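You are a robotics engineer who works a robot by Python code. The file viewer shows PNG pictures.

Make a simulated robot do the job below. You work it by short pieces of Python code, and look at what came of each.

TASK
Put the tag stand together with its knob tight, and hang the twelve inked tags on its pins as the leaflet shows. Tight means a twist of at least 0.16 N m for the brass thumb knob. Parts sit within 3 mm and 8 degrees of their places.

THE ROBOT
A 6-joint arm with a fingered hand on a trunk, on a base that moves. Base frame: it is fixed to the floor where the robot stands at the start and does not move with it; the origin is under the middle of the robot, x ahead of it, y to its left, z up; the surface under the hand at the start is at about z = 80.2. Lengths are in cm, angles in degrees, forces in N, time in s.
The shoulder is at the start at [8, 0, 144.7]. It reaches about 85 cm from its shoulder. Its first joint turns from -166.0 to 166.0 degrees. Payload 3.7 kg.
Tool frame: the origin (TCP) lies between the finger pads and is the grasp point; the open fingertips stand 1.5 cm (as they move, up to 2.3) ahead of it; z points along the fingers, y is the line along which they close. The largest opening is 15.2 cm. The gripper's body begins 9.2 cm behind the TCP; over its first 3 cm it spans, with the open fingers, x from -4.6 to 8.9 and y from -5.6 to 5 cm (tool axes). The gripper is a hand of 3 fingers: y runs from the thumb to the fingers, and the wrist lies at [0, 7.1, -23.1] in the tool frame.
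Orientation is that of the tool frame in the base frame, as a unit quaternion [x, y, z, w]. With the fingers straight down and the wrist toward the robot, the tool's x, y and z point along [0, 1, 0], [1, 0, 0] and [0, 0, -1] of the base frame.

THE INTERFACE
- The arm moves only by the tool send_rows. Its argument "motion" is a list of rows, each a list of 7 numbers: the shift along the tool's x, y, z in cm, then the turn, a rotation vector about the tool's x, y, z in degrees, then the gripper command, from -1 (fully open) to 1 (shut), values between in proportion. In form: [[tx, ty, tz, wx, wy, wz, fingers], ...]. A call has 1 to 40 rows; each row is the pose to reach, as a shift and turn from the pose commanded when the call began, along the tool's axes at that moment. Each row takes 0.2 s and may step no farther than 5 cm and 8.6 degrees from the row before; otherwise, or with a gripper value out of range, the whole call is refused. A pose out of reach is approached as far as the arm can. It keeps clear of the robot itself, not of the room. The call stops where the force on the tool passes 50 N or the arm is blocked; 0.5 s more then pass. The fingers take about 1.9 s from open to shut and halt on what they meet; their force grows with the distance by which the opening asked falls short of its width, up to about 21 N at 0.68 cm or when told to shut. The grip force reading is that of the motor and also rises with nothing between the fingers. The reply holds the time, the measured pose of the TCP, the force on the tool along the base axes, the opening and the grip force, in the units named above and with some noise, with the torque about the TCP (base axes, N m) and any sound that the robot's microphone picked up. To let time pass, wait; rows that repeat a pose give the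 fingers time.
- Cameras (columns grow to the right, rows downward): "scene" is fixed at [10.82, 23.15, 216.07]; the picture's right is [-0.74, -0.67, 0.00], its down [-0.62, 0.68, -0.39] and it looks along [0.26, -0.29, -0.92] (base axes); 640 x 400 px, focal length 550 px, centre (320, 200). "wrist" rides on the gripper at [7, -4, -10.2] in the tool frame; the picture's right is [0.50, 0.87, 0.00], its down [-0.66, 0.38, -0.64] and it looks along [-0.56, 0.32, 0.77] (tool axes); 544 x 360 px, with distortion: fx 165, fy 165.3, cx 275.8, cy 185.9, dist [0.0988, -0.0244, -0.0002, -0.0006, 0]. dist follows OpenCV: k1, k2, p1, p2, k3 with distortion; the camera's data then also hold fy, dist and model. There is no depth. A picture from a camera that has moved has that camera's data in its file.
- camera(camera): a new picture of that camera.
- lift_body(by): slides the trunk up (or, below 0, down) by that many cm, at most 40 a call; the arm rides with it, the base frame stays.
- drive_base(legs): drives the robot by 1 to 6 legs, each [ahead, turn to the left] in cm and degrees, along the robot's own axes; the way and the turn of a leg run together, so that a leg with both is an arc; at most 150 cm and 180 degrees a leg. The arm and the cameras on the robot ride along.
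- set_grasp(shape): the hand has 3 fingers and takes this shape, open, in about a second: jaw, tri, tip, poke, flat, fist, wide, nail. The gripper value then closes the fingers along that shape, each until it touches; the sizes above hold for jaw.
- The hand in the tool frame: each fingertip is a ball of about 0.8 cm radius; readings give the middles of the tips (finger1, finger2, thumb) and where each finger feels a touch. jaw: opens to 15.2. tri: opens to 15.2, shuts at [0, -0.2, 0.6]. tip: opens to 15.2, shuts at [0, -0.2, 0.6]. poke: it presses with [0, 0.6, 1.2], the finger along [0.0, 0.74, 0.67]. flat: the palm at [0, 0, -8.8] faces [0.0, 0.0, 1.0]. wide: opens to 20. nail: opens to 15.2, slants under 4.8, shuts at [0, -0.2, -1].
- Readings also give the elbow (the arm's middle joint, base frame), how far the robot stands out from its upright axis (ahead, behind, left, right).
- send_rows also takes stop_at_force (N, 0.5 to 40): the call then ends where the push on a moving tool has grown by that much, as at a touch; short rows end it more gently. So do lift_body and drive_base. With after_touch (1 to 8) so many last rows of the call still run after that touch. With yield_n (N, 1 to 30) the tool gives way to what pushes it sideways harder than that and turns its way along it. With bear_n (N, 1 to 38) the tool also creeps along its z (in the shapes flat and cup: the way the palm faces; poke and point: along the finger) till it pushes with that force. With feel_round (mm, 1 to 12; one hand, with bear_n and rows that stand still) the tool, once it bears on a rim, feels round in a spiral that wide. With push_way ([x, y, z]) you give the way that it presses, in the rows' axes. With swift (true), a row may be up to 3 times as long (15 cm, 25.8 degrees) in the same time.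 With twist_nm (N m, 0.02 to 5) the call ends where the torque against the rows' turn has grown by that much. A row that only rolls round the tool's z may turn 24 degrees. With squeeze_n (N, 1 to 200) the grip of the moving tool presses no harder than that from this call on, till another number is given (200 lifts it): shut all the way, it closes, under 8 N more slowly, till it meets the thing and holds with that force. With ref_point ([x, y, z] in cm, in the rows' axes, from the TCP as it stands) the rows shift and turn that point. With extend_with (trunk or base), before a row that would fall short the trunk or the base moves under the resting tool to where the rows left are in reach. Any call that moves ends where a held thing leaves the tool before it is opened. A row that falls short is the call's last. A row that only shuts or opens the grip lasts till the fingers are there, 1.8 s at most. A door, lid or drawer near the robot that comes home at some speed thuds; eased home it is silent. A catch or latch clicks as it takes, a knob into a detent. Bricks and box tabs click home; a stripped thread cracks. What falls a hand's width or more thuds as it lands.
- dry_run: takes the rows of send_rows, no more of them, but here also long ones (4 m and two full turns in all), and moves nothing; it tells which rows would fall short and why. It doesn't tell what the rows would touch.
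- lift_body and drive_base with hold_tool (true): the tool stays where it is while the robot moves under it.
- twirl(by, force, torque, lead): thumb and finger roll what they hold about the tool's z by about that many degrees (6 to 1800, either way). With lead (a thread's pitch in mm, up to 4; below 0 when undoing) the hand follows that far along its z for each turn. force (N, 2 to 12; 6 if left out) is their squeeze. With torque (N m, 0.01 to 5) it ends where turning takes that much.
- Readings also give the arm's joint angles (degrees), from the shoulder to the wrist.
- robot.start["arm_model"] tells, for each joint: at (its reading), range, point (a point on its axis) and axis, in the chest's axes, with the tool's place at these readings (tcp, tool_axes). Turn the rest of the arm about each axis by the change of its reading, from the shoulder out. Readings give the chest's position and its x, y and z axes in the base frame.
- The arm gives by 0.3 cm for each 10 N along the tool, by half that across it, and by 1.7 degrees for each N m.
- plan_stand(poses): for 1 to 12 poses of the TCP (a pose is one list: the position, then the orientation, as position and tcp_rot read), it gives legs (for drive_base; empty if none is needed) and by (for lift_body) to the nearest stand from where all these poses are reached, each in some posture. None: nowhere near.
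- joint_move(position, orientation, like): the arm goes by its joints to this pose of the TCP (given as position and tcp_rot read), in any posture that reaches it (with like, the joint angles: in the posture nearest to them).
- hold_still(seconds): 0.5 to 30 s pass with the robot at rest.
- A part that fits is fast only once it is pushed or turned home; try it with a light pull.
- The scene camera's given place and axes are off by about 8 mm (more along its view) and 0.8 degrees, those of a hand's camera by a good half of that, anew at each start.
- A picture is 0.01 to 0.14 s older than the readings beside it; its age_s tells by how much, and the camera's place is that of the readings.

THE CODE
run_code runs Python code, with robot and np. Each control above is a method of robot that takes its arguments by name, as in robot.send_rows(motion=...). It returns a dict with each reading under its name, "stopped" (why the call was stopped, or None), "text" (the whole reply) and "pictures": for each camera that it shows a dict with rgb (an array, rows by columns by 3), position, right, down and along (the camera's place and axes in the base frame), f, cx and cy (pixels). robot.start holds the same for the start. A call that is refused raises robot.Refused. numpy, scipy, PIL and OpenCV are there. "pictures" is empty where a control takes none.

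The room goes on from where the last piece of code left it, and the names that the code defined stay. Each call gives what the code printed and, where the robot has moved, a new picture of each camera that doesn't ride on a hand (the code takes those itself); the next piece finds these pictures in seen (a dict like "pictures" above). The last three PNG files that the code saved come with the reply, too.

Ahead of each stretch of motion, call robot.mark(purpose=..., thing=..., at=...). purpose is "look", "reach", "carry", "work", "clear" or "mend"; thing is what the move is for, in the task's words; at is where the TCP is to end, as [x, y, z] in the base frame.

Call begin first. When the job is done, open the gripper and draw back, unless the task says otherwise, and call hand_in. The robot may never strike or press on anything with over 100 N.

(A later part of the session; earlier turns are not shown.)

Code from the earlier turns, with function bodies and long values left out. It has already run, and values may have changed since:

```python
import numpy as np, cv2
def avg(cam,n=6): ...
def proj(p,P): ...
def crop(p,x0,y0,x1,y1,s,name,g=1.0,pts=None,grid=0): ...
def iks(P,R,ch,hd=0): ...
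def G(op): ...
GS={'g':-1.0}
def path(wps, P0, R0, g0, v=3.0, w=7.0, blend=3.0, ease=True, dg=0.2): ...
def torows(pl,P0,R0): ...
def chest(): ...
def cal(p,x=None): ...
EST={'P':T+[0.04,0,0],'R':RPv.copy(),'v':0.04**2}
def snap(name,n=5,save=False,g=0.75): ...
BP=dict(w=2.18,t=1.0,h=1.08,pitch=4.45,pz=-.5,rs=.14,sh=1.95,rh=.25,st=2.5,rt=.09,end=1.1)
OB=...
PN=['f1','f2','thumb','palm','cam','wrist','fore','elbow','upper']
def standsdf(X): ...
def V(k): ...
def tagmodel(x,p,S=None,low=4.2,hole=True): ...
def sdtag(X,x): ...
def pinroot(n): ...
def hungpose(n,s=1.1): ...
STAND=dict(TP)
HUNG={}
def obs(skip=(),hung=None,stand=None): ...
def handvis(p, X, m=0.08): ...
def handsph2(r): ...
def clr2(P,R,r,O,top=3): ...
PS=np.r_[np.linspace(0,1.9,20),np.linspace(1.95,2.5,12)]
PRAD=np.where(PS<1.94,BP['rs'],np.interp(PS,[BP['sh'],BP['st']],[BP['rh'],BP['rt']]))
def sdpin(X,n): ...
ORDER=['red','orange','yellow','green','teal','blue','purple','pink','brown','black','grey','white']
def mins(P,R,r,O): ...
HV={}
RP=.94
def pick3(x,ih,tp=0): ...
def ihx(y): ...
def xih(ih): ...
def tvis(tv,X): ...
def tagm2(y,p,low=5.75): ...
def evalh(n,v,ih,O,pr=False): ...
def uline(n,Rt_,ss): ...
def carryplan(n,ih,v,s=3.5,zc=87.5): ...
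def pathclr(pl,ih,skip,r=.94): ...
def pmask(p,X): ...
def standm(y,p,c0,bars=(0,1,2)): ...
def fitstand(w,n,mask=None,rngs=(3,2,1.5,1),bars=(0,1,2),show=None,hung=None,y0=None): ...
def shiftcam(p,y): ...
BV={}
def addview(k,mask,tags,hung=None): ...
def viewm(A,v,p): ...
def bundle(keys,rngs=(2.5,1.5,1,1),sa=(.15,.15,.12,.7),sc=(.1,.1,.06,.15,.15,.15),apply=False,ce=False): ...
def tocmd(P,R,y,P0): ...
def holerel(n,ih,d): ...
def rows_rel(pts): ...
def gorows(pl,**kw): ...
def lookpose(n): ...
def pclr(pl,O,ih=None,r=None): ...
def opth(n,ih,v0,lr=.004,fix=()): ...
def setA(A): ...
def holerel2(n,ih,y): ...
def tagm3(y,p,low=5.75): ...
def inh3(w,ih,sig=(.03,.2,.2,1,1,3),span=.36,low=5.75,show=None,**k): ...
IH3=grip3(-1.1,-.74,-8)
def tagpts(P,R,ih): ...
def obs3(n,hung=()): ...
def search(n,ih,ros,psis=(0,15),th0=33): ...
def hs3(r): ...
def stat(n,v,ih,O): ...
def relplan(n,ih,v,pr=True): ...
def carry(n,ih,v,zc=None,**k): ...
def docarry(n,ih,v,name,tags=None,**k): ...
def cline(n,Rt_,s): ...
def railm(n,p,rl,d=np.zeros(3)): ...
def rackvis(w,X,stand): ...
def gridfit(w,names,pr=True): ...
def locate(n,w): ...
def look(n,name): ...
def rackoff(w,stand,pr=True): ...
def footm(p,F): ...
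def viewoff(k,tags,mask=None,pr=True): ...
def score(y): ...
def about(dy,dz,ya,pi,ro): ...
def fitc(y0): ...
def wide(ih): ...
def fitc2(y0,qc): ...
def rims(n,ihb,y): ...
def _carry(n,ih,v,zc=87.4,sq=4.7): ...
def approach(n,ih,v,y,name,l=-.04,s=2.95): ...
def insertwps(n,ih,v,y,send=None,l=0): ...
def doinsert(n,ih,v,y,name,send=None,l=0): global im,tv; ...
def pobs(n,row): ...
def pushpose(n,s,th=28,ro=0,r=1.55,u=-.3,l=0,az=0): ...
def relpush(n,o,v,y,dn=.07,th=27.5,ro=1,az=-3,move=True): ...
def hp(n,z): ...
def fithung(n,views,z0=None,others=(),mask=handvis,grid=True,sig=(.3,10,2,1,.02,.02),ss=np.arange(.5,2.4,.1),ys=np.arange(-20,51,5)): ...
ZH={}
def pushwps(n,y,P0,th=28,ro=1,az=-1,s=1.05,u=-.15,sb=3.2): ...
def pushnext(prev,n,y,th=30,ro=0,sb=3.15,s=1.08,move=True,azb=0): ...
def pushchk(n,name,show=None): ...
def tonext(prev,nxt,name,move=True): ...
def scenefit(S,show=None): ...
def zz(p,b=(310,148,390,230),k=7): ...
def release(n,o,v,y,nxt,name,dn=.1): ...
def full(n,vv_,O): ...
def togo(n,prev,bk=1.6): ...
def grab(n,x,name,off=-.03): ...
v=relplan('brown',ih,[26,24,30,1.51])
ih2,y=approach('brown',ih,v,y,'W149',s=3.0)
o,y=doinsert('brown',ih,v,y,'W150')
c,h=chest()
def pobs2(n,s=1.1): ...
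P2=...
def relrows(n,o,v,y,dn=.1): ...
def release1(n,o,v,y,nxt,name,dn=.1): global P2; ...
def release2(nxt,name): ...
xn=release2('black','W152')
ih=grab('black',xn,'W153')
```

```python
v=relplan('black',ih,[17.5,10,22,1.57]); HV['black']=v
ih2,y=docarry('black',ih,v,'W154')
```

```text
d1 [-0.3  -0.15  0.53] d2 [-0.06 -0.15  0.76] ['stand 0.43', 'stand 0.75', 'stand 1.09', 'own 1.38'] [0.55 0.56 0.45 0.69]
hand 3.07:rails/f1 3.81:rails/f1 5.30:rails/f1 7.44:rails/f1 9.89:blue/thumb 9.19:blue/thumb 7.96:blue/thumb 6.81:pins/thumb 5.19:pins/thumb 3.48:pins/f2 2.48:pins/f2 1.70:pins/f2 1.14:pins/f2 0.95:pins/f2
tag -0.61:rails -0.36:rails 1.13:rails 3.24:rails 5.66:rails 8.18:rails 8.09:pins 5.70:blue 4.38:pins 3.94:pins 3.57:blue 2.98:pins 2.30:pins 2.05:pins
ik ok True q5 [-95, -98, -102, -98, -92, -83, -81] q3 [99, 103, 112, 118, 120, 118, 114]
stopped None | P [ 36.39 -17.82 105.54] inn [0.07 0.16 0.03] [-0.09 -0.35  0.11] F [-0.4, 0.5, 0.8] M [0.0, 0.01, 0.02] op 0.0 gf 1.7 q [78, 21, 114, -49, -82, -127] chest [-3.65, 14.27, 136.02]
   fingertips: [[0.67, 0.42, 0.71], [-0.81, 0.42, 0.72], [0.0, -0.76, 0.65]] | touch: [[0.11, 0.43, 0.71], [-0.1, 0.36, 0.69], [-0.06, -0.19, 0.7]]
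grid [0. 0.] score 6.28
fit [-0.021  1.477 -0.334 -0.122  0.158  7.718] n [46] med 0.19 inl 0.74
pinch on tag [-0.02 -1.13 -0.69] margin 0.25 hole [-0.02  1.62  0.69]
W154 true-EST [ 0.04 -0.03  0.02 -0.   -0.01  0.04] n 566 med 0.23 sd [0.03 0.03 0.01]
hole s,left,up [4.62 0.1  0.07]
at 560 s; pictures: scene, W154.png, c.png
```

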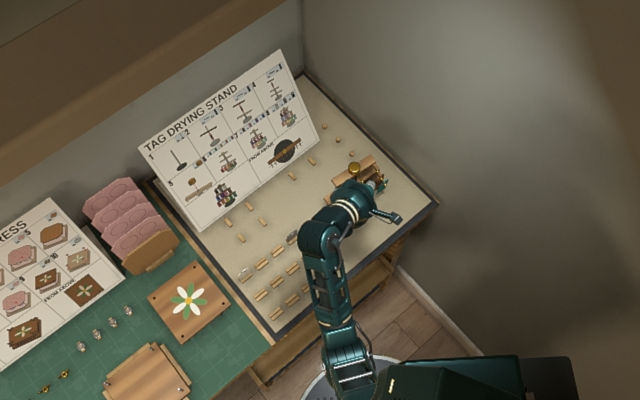

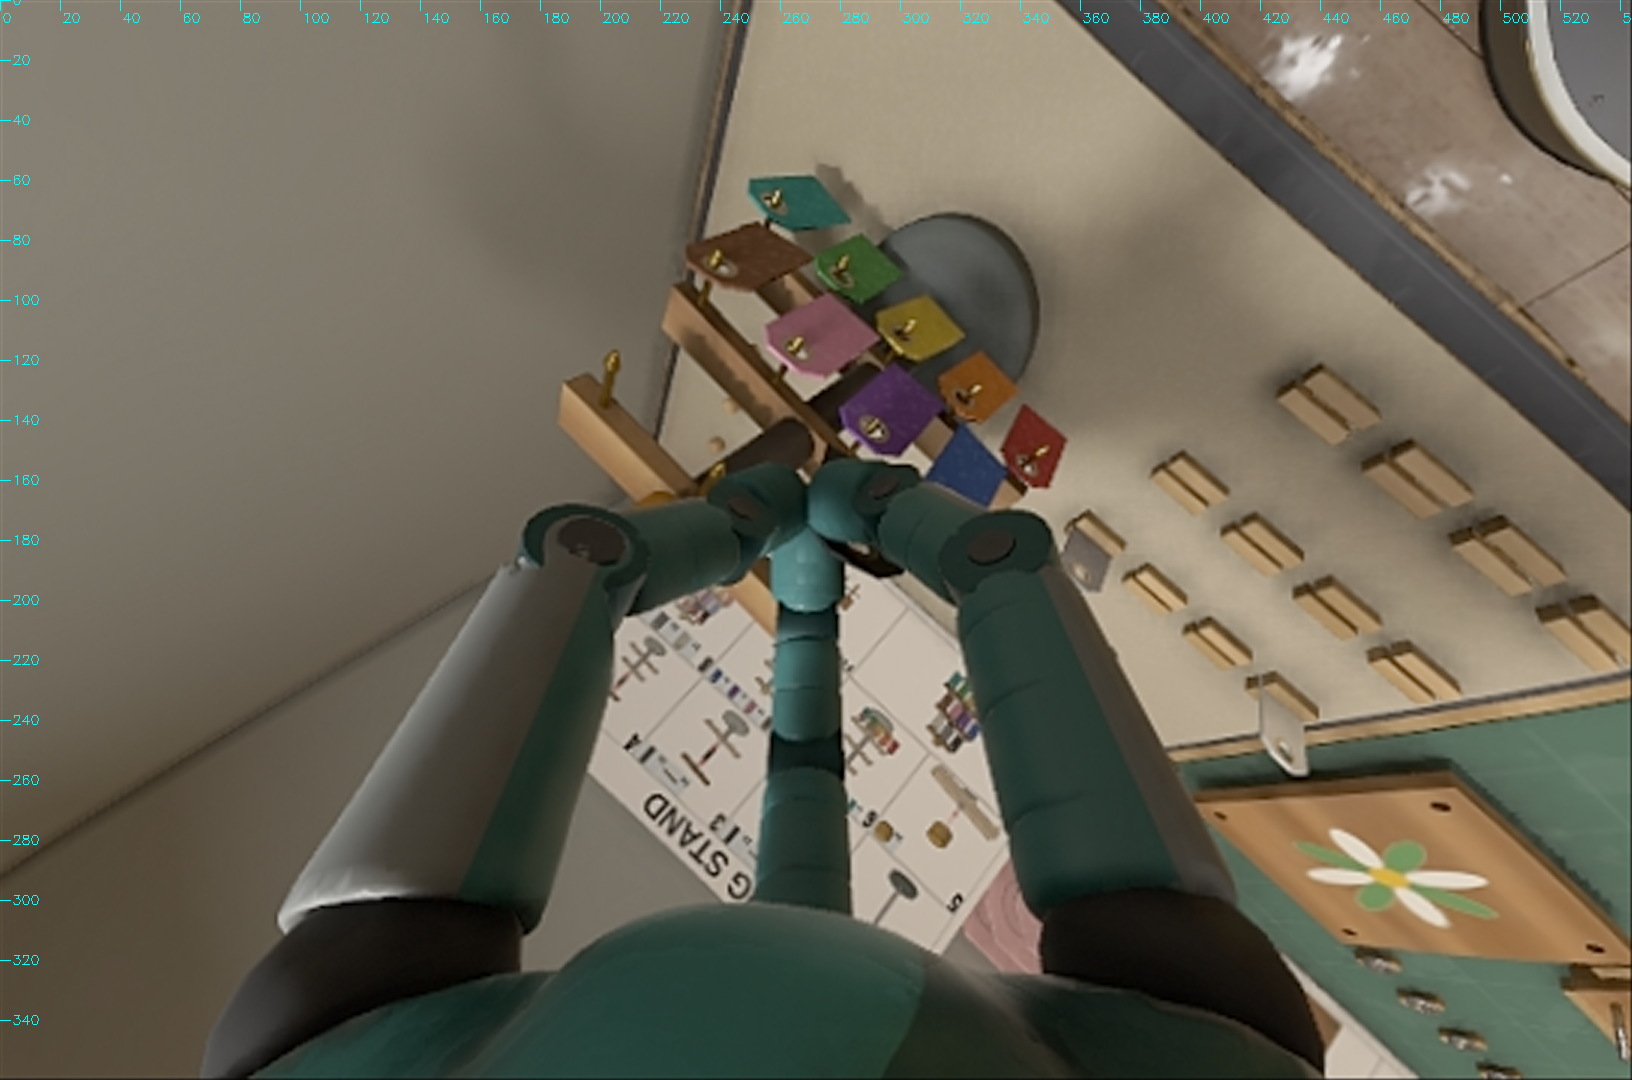

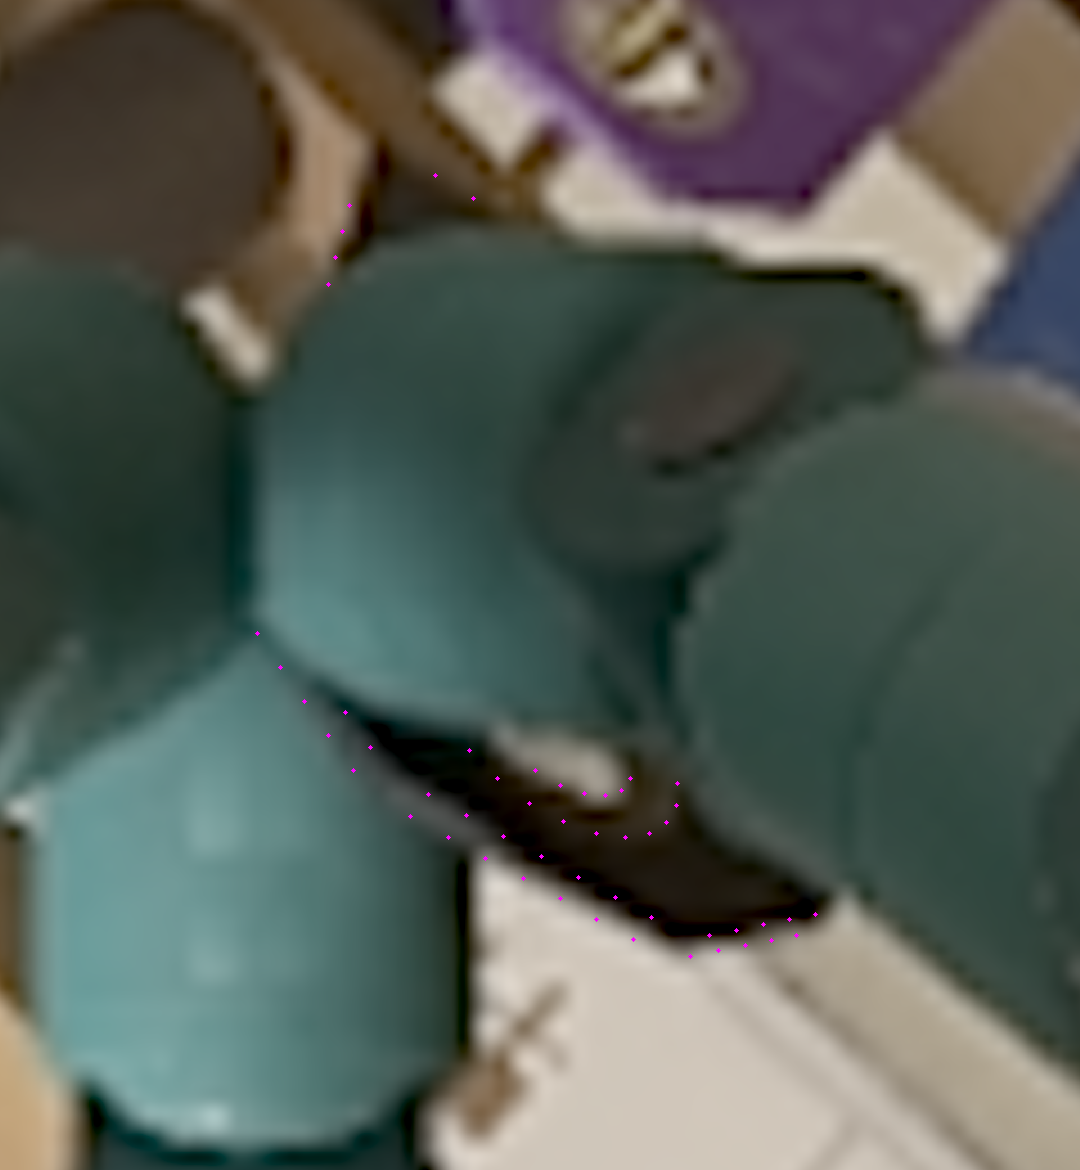

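```python
A,_=bundle(['W144','W145','W150','W151','W154']); setA(A); y=viewoff('W154',list(STAND)); p=shiftcam(V('W154'),y)
def fitall(p,ms,mask=pmask,upd=True):
    for m in ms:
        print(m,end=' '); z0=ZH.get(m,np.array([1.8,5,0,0,0,0.])).copy(); z0[2]=0; z0[5]=0
        ZH[m]=fithung(m,[p],z0=z0,others=[HUNG[k] for k in HUNG if k!=m],sig=(.3,10,3,5,.15,.1),mask=mask)
        if upd: HUNG[m]=hp(m,ZH[m])
fitall(p,[m for m in ORDER[:9] if m!='blue'])
ih=ihx(xih(ih)*.5+xih(ih2)*.5); holerel2('black',ih,y)
ih2,y=approach('black',ih,v,y,'W155',s=3.0)
```

```text
[[ 41.36 -22.46 104.65 -13.36]
 [ 41.35 -22.45  97.47 -11.5 ]
 [ 41.36 -22.55  90.31  -8.45]] 
sd [[0.04 0.04 0.02 0.28]
 [0.03 0.03 0.02 0.16]
 [0.03 0.03 0.03 0.11]] cal [-0. -0. -0. -0.  0.  0.]
W144 [-0.01 -0.03 -0.01 -0.29  0.02 -0.08] 215 0.17
W145 [-0.01  0.02  0.02 -0.01 -0.07  0.06] 199 0.2
W150 [-0.01 -0.07  0.01 -0.06 -0.03  0.05] 120 0.18
W151 [ 0.09 -0.07 -0.   -0.01  0.1   0.15] 149 0.15
W154 [ 0.05  0.   -0.02 -0.08  0.1  -0.03] 218 0.21
W154 true-EST [ 0.03 -0.05 -0.02  0.06 -0.05  0.04] n 563 med 0.23 sd [0.03 0.02 0.01]
red fit [ 0.957 -0.521  0.172 -5.333  0.163 -0.029] n [71] med 0.09 inl 0.76
orange fit [ 1.225 -0.94   0.239  4.537 -0.208 -0.114] n [71] med 0.15 inl 0.89
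yellow fit [ 1.438  0.088 -0.001  6.623 -0.242 -0.021] n [71] med 0.07 inl 0.94
green fit [ 1.174 -0.476  2.867 -1.802 -0.02   0.034] n [66] med 0.19 inl 0.79
teal fit [ 1.667 -1.805 -0.444  3.608 -0.08  -0.056] n [71] med 0.22 inl 0.73
purple fit [ 1.642  6.807  1.305 -1.921  0.028 -0.07 ] n [62] med 0.13 inl 0.79
pink fit [ 1.7    6.392  0.628 -1.42   0.007 -0.028] n [70] med 0.18 inl 0.69
brown fit [ 1.911 14.285 -0.453 -3.453  0.153 -0.049] n [69] med 0.24 inl 0.8
hole s,left,up [4.54 0.1  0.06]
stopped None | P [ 37.79 -18.34 105.43] inn [-0.11 -0.04 -0.01] [ 0.12  0.02 -0.03] F [-0.3, -0.1, -0.6] M [0.01, 0.04, 0.0] op 0.0 gf 2.0 q [78, 23, 111, -50, -81, -125] chest [-3.66, 14.28, 136.02]
   fingertips: [[0.67, 0.42, 0.71], [-0.81, 0.42, 0.72], [0.0, -0.76, 0.65]] | touch: [[0.13, 0.37, 0.72], [-0.13, 0.33, 0.65], [0.06, -0.12, 0.64]]
grid [0. 0.] score 7.3
fit [-0.024  1.487 -0.341 -0.121  0.402  7.35 ] n [47] med 0.21 inl 0.77
pinch on tag [-0.02 -1.14 -0.7 ] margin 0.26 hole [-0.02  1.62  0.68]
W155 true-EST [-0.05 -0.03 -0.02 -0.02 -0.09 -0.05] n 588 med 0.26 sd [0.02 0.02 0.01]
hole s,left,up [ 3.13 -0.11 -0.07]
want [-0.03 -0.06]
at 562 s; pictures: scene, c.png
```

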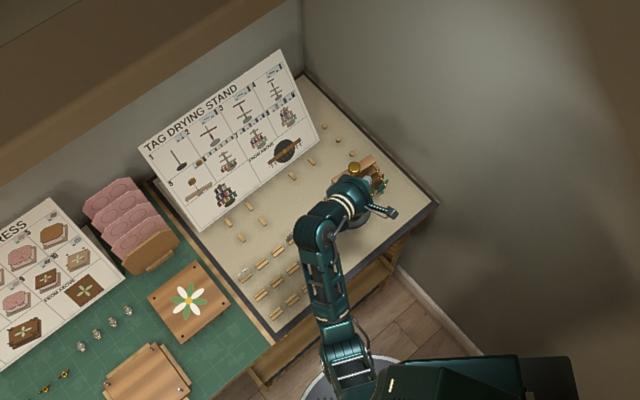

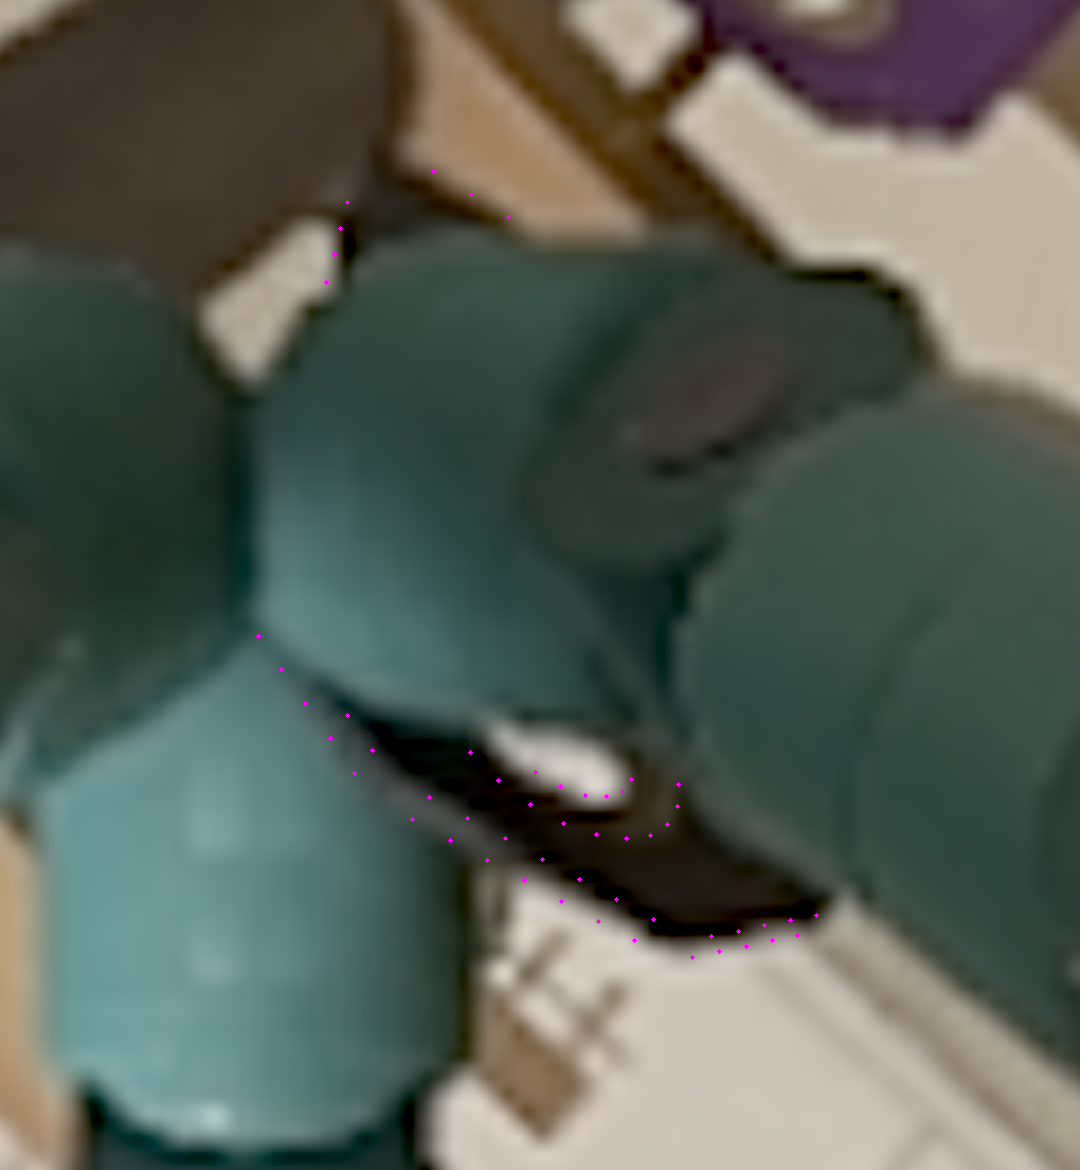

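```python
ih=ihx(xih(ih)*.6+xih(ih2)*.4)
o,y=doinsert('black',ih,v,y,'W156')
print(PS,PRAD,BP)
ps=[shiftcam(V(k),BV[k]['y']) for k in('W154','W155','W156')]
for m in('brown','pink','teal'):
    for k,p in enumerate(ps): z=fithung(m,[p],z0=ZH[m],others=[HUNG[k] for k in HUNG if k!=m],sig=(.3,10,3,5,.15,.15),mask=pmask)
p=ps[-1]; q=proj(p,pinroot('brown')[0][None])[0].astype(int)
crop(p,q[0]-30,max(0,q[1]-45),q[0]+60,max(0,q[1]-45)+85,12,'s.png',g=.6,pts=np.vstack([tagmodel(hp('brown',ZH['brown']),p,low=5.75)[0],[pinroot('brown')[0]-pinroot('brown')[1][:,0]*s for s in(0,1,1.95,2.5)]]))
```

```text
[[2.7, -0.03, -0.06], [2.1, -0.03, -0.06], [1.85, 0.03, 0.06], [1.57, 0.03, 0.06]] 0.2 0.18
stopped None | P [ 39.34 -18.62 105.54] inn [-0.   -0.15 -0.05] [ 0.22  0.11 -0.13] F [0.4, 0.2, -0.5] M [0.01, 0.03, 0.0] op 0.0 gf 1.4 q [77, 25, 108, -51, -80, -124] chest [-3.66, 14.27, 136.02]
   fingertips: [[0.67, 0.42, 0.71], [-0.81, 0.42, 0.72], [0.0, -0.76, 0.65]] | touch: [[0.1, 0.35, 0.66], [-0.13, 0.37, 0.72], [0.0, -0.17, 0.64]]
grid [0. 0.] score 6.77
fit [-0.026  1.471 -0.347 -0.594  0.574  7.713] n [53] med 0.18 inl 0.72
pinch on tag [-0.01 -1.13 -0.7 ] margin 0.27 hole [-0.02  1.61  0.67]
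W156 true-EST [-0.03 -0.04 -0.04  0.08 -0.03 -0.1 ] n 646 med 0.24 sd [0.02 0.02 0.01]
hole s,left,up [ 1.54 -0.03  0.03]
tilt 19 clear 0.22 at s,l,u [ 1.34 -0.05 -0.37] rim s 1.33..1.76 nearest rim l,u [0.19 0.34] normal [0.94 0.15 0.3 ]
hole s,left,up [ 1.54 -0.02  0.02]
[0.   0.1  0.2  0.3  0.4  0.5  0.6  0.7  0.8  0.9  1.   1.1  1.2  1.3  1.4  1.5  1.6  1.7  1.8  1.9  1.95 2.   2.05 2.1  2.15 2.2  2.25 2.3  2.35 2.4  2.45 2.5 ] [0.16051125 0.16051125 0.16051125 0.16051125 0.16051125 0.16051125 0.16051125 0.16051125 0.16051125 0.16051125 0.16051125 0.16051125 0.16051125 0.16051125 0.16051125
 0.16051125 0.16051125 0.16051125 0.16051125 0.16051125 0.25659072 0.23969879 0.22280686 0.20591493 0.189023   0.17213107 0.15523914 0.13834721 0.12145528 0.10456335
 0.08767142 0.07077949] {'w': np.float64(2.183223590336805), 't': 1.0, 'h': np.float64(1.095225966022472), 'pitch': np.float64(4.38605127466126), 'pz': np.float64(-0.4714015849855373), 'rs': np.float64(0.1605112456110042), 'sh': 1.95, 'rh': np.float64(0.25659072093401375), 'st': np.float64(2.503097584400514), 'rt': np.float64(0.06973300539898689), 'end': np.float64(1.2188993043000156)}
fit [ 1.936 14.405 -0.584 -3.551  0.167 -0.029] n [70] med 0.23 inl 0.77
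fit [ 1.963 14.967 -0.715 -4.12   0.225 -0.002] n [71] med 0.19 inl 0.77
fit [ 1.927 15.353 -0.793 -2.737  0.137 -0.025] n [71] med 0.15 inl 0.82
fit [ 1.646  6.073  0.671 -1.481 -0.013 -0.111] n [70] med 0.21 inl 0.66
fit [ 1.674  6.028  0.616 -1.134  0.001 -0.072] n [65] med 0.1 inl 0.72
fit [ 1.626  4.989  0.631 -1.042 -0.025 -0.175] n [69] med 0.14 inl 0.72
fit [ 1.66  -1.94  -0.502  3.281 -0.073 -0.083] n [71] med 0.22 inl 0.73
fit [ 1.708 -1.127 -1.118  4.458 -0.07  -0.087] n [71] med 0.17 inl 0.62
fit [ 1.658 -1.726 -0.525  5.006 -0.147  0.003] n [71] med 0.14 inl 0.8
at 564 s; pictures: scene, W156.png, c.png, s.png
```

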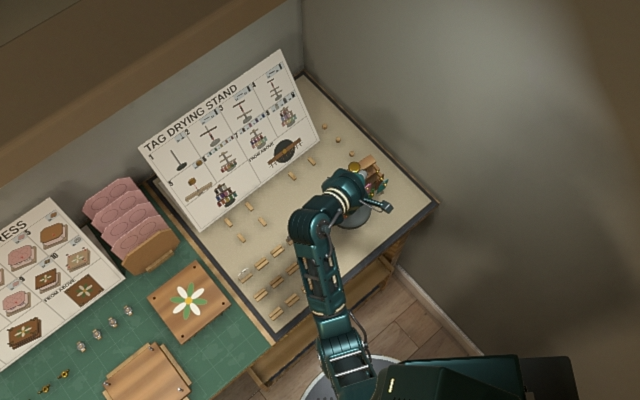

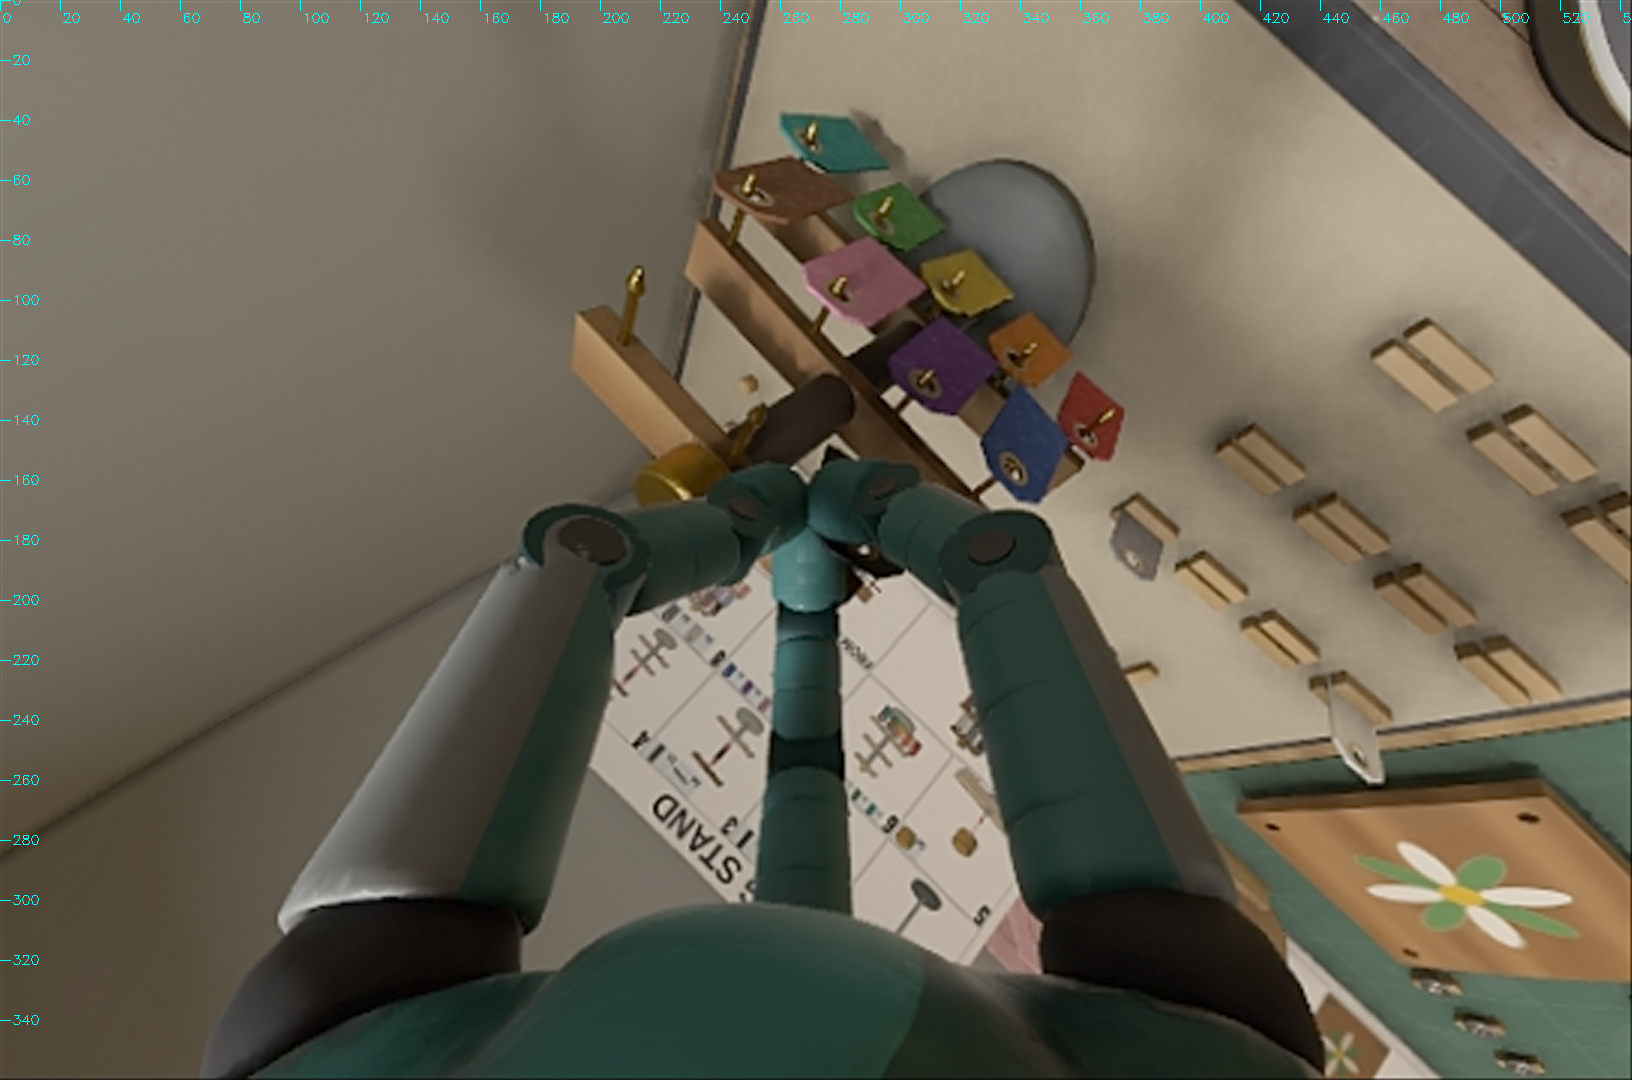

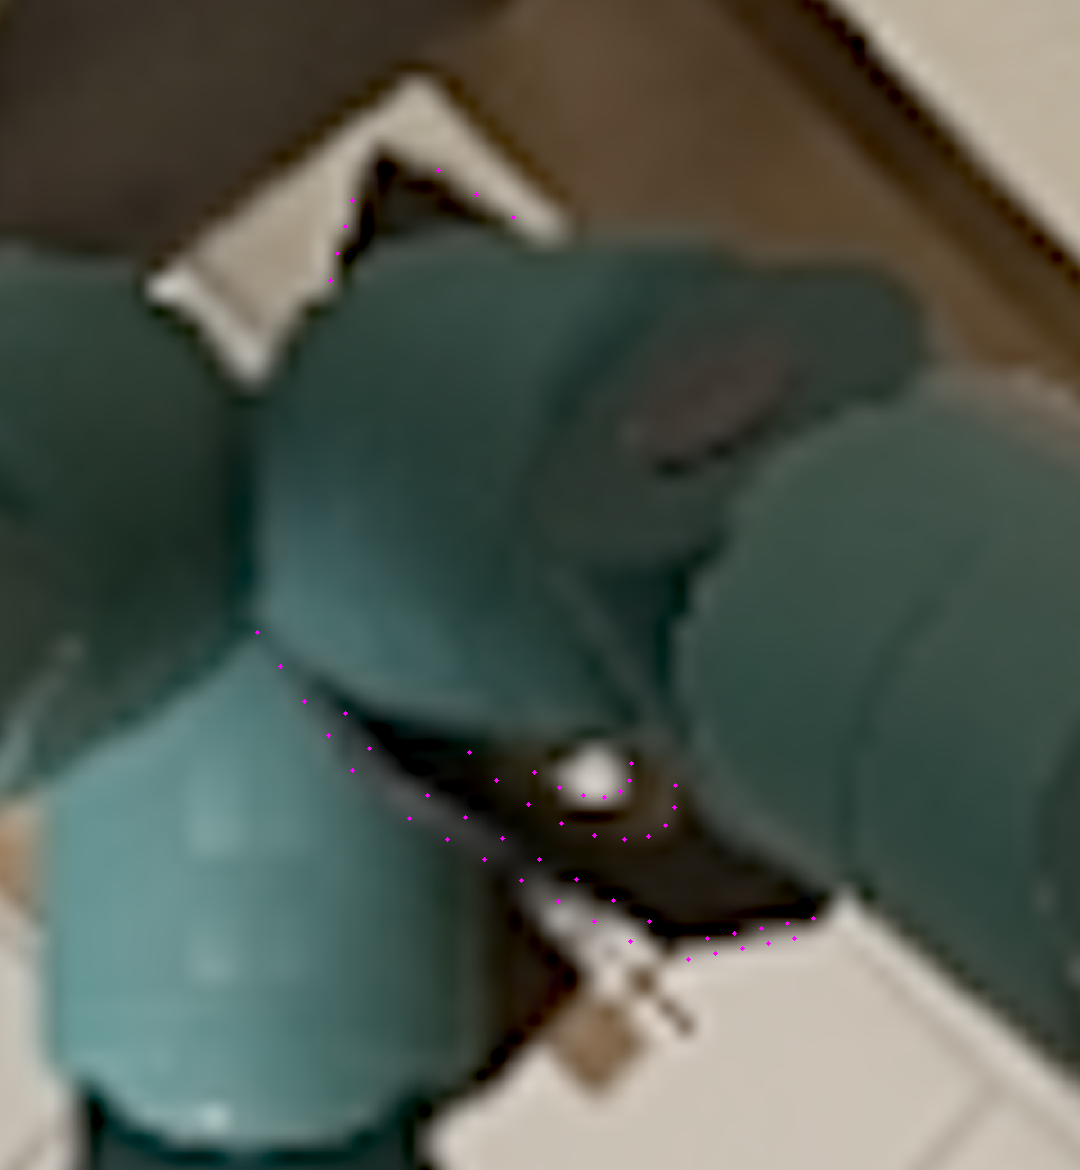

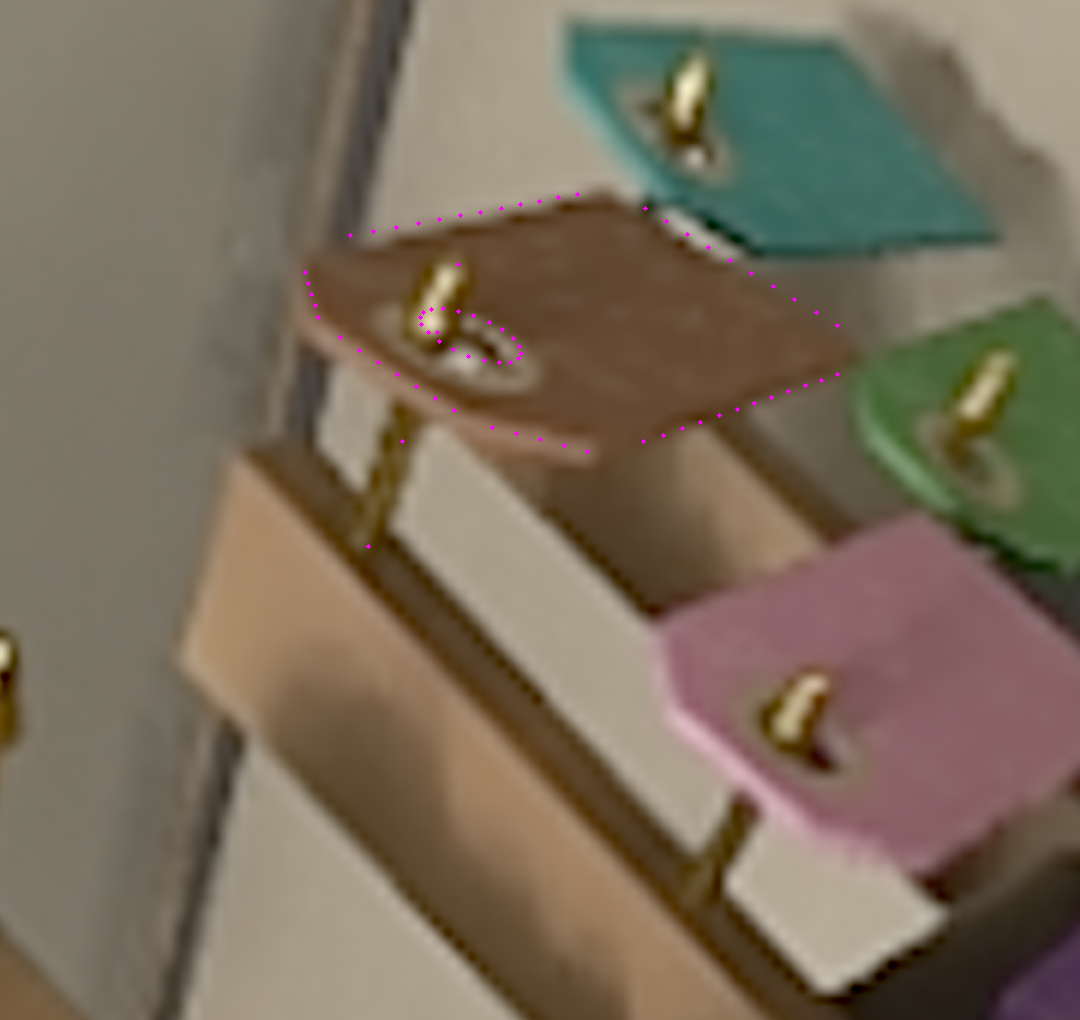

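```python
HUNG['brown']=hp('brown',[1.78,14,0,0,0,0])
z=release1('black',o,v,y,'grey','W157',dn=.08)
```

```text
release ['own 0.10', 'stand 0.02', 'stand 0.18', 'stand 0.53', 'stand 0.82', 'stand 1.10']
hand 0.73:black/f2 0.74:black/f2 1.14:black/f2 1.44:black/f2 1.97:black/f2 3.24:black/thumb 3.15:black/thumb 2.51:black/thumb 2.33:blue/thumb 2.21:stand/thumb 2.55:stand/thumb 1.68:grey/f1 1.07:grey/f1 0.88:grey/f2
ik ok True q5 [-81, -82, -87, -93, -93, -89, -86] q3 [109, 113, 117, 113, 94, 72, 65]
stopped None | P [ 36.41 -17.24 106.9 ] inn [-0.09  0.12  0.05] [-0.23 -0.16  0.03] F [-0.6, 0.3, 0.6] M [-0.01, 0.04, 0.01] op 1.18 gf 0.0 q [78, 22, 116, -50, -84, -129] chest [-3.67, 14.32, 136.02]
   fingertips: [[1.2, 0.64, 0.64], [-1.24, 0.69, 0.6], [0.0, -1.43, 0.63]]
W157 true-EST [-0.06  0.02 -0.01 -0.11 -0.05  0.02] n 532 med 0.24 sd [0.03 0.03 0.01]
fit [ 1.741 16.973  7.652 -1.72   0.129  0.065] n [24] med 0.08 inl 0.92
at 567 s; pictures: scene, c.png
```

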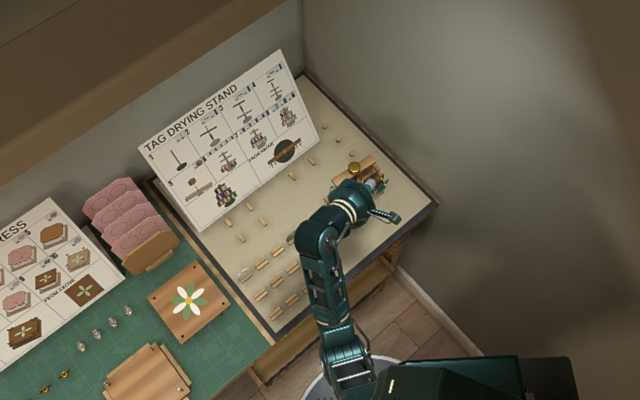

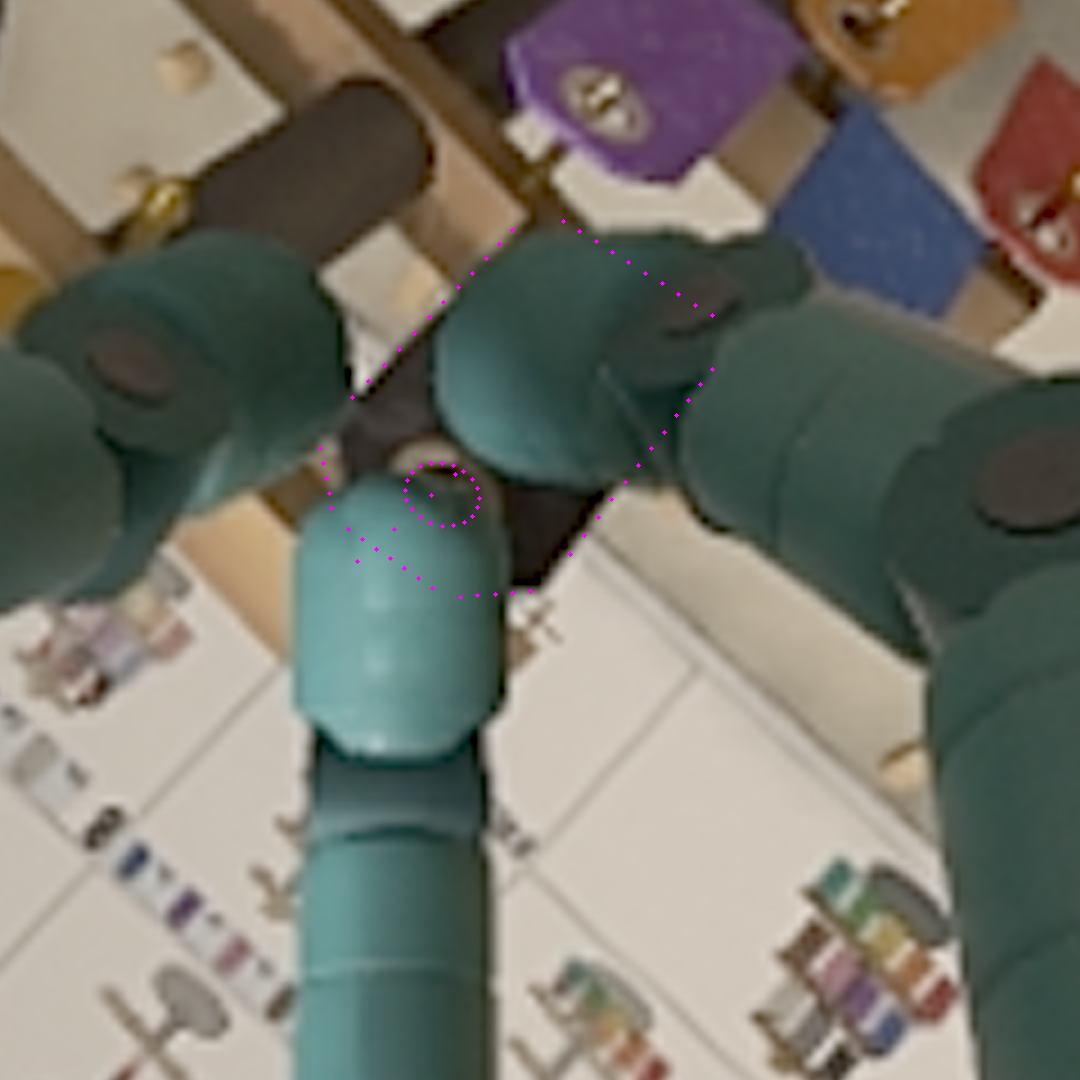

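```python
print(PN); H=handsph2(1.5); print(np.round(H[H[:,4]>=3],1).tolist()[:60])
O=obs(); Pp,Rp=pick3(STAND['grey'],IH3,1)
for P,R,g in P2[2:]+[(Pp,Rp,0)]:
    X=H[:,:3]@R.T+P; k=H[:,4]>=3; print(np.round(P,1),min((round(float((f(X[k])-H[k,3]).min()),2),m,PN[int(H[k][(f(X[k])-H[k,3]).argmin(),4])]) for m,f in O.items()))
```

```text
['f1', 'f2', 'thumb', 'palm', 'cam', 'wrist', 'fore', 'elbow', 'upper']
[[3.5, 0.0, -10.2, 1.4, 3.0], [3.3, 1.2, -10.2, 1.4, 3.0], [2.7, 2.2, -10.2, 1.4, 3.0], [1.8, 3.0, -10.2, 1.4, 3.0], [0.6, 3.4, -10.2, 1.4, 3.0], [-0.6, 3.4, -10.2, 1.4, 3.0], [-1.7, 3.0, -10.2, 1.4, 3.0], [-2.7, 2.2, -10.2, 1.4, 3.0], [-3.3, 1.2, -10.2, 1.4, 3.0], [-3.5, 0.0, -10.2, 1.4, 3.0], [-3.3, -1.2, -10.2, 1.4, 3.0], [-2.7, -2.2, -10.2, 1.4, 3.0], [-1.8, -3.0, -10.2, 1.4, 3.0], [-0.6, -3.4, -10.2, 1.4, 3.0], [0.6, -3.4, -10.2, 1.4, 3.0], [1.8, -3.0, -10.2, 1.4, 3.0], [2.7, -2.2, -10.2, 1.4, 3.0], [3.3, -1.2, -10.2, 1.4, 3.0], [3.5, 0.0, -11.6, 1.4, 3.0], [3.3, 1.2, -11.6, 1.4, 3.0], [2.7, 2.2, -11.6, 1.4, 3.0], [1.8, 3.0, -11.6, 1.4, 3.0], [0.6, 3.4, -11.6, 1.4, 3.0], [-0.6, 3.4, -11.6, 1.4, 3.0], [-1.7, 3.0, -11.6, 1.4, 3.0], [-2.7, 2.2, -11.6, 1.4, 3.0], [-3.3, 1.2, -11.6, 1.4, 3.0], [-3.5, 0.0, -11.6, 1.4, 3.0], [-3.3, -1.2, -11.6, 1.4, 3.0], [-2.7, -2.2, -11.6, 1.4, 3.0], [-1.8, -3.0, -11.6, 1.4, 3.0], [-0.6, -3.4, -11.6, 1.4, 3.0], [0.6, -3.4, -11.6, 1.4, 3.0], [1.8, -3.0, -11.6, 1.4, 3.0], [2.7, -2.2, -11.6, 1.4, 3.0], [3.3, -1.2, -11.6, 1.4, 3.0], [3.5, 0.0, -13.0, 1.4, 3.0], [3.3, 1.2, -13.0, 1.4, 3.0], [2.7, 2.2, -13.0, 1.4, 3.0], [1.8, 3.0, -13.0, 1.4, 3.0], [0.6, 3.4, -13.0, 1.4, 3.0], [-0.6, 3.4, -13.0, 1.4, 3.0], [-1.7, 3.0, -13.0, 1.4, 3.0], [-2.7, 2.2, -13.0, 1.4, 3.0], [-3.3, 1.2, -13.0, 1.4, 3.0], [-3.5, 0.0, -13.0, 1.4, 3.0], [-3.3, -1.2, -13.0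, 1.4, 3.0], [-2.7, -2.2, -13.0, 1.4, 3.0], [-1.8, -3.0, -13.0, 1.4, 3.0], [-0.6, -3.4, -13.0, 1.4, 3.0], [0.6, -3.4, -13.0, 1.4, 3.0], [1.8, -3.0, -13.0, 1.4, 3.0], [2.7, -2.2, -13.0, 1.4, 3.0], [3.3, -1.2, -13.0, 1.4, 3.0], [7.4, -4.2, -10.7, 1.6, 4.0], [5.5, -3.2, -11.5, 1.2, 4.0], [0.0, 1.0, -15.5, 3.5, 5.0], [0.0, 2.6, -17.7, 3.4, 5.0], [0.0, 4.8, -20.4, 3.4, 5.0], [0.0, 7.1, -23.1, 4.4, 5.0]]
[ 37.9 -10.1 102.8] (10.31, 'black', 'palm')
[40.  -9.2 99.9] (7.95, 'black', 'palm')
[42.2 -8.5 96.8] (6.22, 'black', 'palm')
[44.5 -7.9 93.7] (6.23, 'black', 'palm')
[46.  -7.4 91.3] (5.63, 'black', 'cam')
[46.5 -7.2 89.7] (4.84, 'blue', 'cam')
[46.5 -7.2 89. ] (4.41, 'blue', 'cam')
[46.5 -7.2 88.7] (4.27, 'blue', 'cam')
[46.5 -7.6 86.7] (3.25, 'blue', 'cam')
at 567 s; pictures: none, as the robot has not moved
```

```python
HUNG['black']=hp('black',[1.72,12,0,0,0,0])
xn=release2('grey','W158')
ih=grab('grey',xn,'W159',off=-.06)
if ih is not None: SG=search('grey',ih,(-5,15,28,38,46,54),(5,22),22)
```

```text
stopped None | P [46.41 -7.39 88.8 ] inn [-0.12 -0.2   0.12] [ 0.24  0.27 -0.27] F [0.4, -0.1, 0.0] M [-0.02, 0.0, 0.01] op 1.53 gf 0.0 q [65, 34, 65, -46, -87, -105] chest [-3.65, 14.28, 136.02]
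   fingertips: [[1.37, 0.83, 0.6], [-1.34, 0.76, 0.58], [-0.03, -1.53, 0.57]]
rack true-EST [-0.02 -0.06  0.07 -0.09  0.03  0.07] n 236 med 0.22
by rack [46.7  -6.07 86.78]
fit [46.701 -6.077 86.78  -7.621  0.014  0.146] n [17] med 0.11 inl 0.88
room [(0.42, 'grey/f1'), (1.45, 'stand/thumb'), (2.75, 'rails/f1')] [(2.79, 'rails/f1'), (3.22, 'blue/cam'), (3.78, 'pins/thumb')]
stopped None | P [46.51 -7.61 86.55] inn [ 0.05  0.06 -0.14] [-0.1  -0.08  0.28] F [-1.3, 0.5, -0.2] M [-0.01, -0.02, 0.0] op 1.14 gf 0.1 q [66, 34, 61, -47, -82, -102] chest [-3.65, 14.28, 136.02]
   fingertips: [[1.21, 0.66, 0.6], [-1.14, 0.66, 0.56], [0.03, -1.4, 0.57]]
rack true-EST [-0.03  0.   -0.05 -0.18  0.06  0.14] n 254 med 0.27
fit [46.729 -6.124 86.905 -7.723 -0.007 -0.111] n [35] med 0.16 inl 0.71
pick - here [ 0.01 -0.08  0.19]
stopped None | P [46.45 -7.64 86.72] inn [-0.17  0.13 -0.08] [-0.14 -0.06  0.28] F [0.5, 0.6, -0.3] M [-0.01, 0.02, 0.02] op 0.32 gf 0.0 q [66, 34, 61, -47, -83, -102] chest [-3.66, 14.28, 136.02]
   mean force: [0.04, -0.03, -0.29] | fingertips: [[0.92, 0.47, 0.72], [-0.84, 0.63, 0.68], [-0.05, -1.08, 0.6]]
stopped None | P [46.42 -7.62 86.7 ] inn [-0.08  0.07 -0.06] [-0.03 -0.04  0.18] F [-0.4, 0.5, -0.4] M [0.0, 0.01, -0.01] op 0.07 gf 2.6 q [66, 34, 61, -47, -83, -102] chest [-3.64, 14.27, 136.02]
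   mean force: [-0.2, 0.08, 0.31] | fingertips: [[0.68, 0.47, 0.56], [-0.76, 0.42, 0.49], [0.05, -0.83, 0.56]] | touch: [[0.17, 0.32, 0.59], [-0.11, 0.4, 0.59], [-0.05, -0.06, 0.6]]
grid [-0.04 -0.08] score 4.47
fit [-0.019  1.425 -0.544  0.741  0.098  7.821] n [53] med 0.19 inl 0.87
pinch on tag [-0.03 -1.11 -0.9 ] margin 0.42 hole [-0.02  1.57  0.48]
grey [30.53 -8.95 -5.    1.93] tilt 32 [('head', -0.27), ('stand', -0.26), ('T_stand', -0.24), ('own', 0.13), ('hole', 0.17)] [[93, 31, 103, -27, -90, -114]]
grey [25.91 24.86 15.    1.86] tilt 35 [('head', -0.22), ('stand', -0.22), ('T_stand', -0.18), ('own', 0.07), ('hole', 0.15)] [[94, 24, 109, -16, -69, -138]]
grey [ 46.85 -16.68  28.     1.73] tilt 49 [('head', -0.17), ('own', -0.15), ('T_stand', -0.12), ('stand', 0.02), ('hole', 0.06)] [[74, 22, 96, -77, -86, -71]]
grey [30.17 13.76 38.    1.75] tilt 33 [('head', -0.1), ('stand', -0.09), ('T_stand', -0.06), ('own', 0.05), ('hole', 0.16)] [[80, 16, 106, -65, -62, -99]]
grey [30.84 18.47 46.    1.66] tilt 35 [('head', -0.03), ('stand', -0.01), ('own', -0.01), ('T_stand', 0.03), ('hole', 0.15)] [[79, 13, 104, -74, -56, -89]]
grey [27.24 28.4  54.    1.61] tilt 39 [('head', 0.01), ('own', 0.01), ('stand', 0.03), ('T_stand', 0.06), ('hole', 0.13)] [[80, 9, 104, -82, -45, -84]]
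at 573 s; pictures: scene, W158.png, s.png, c.png
```

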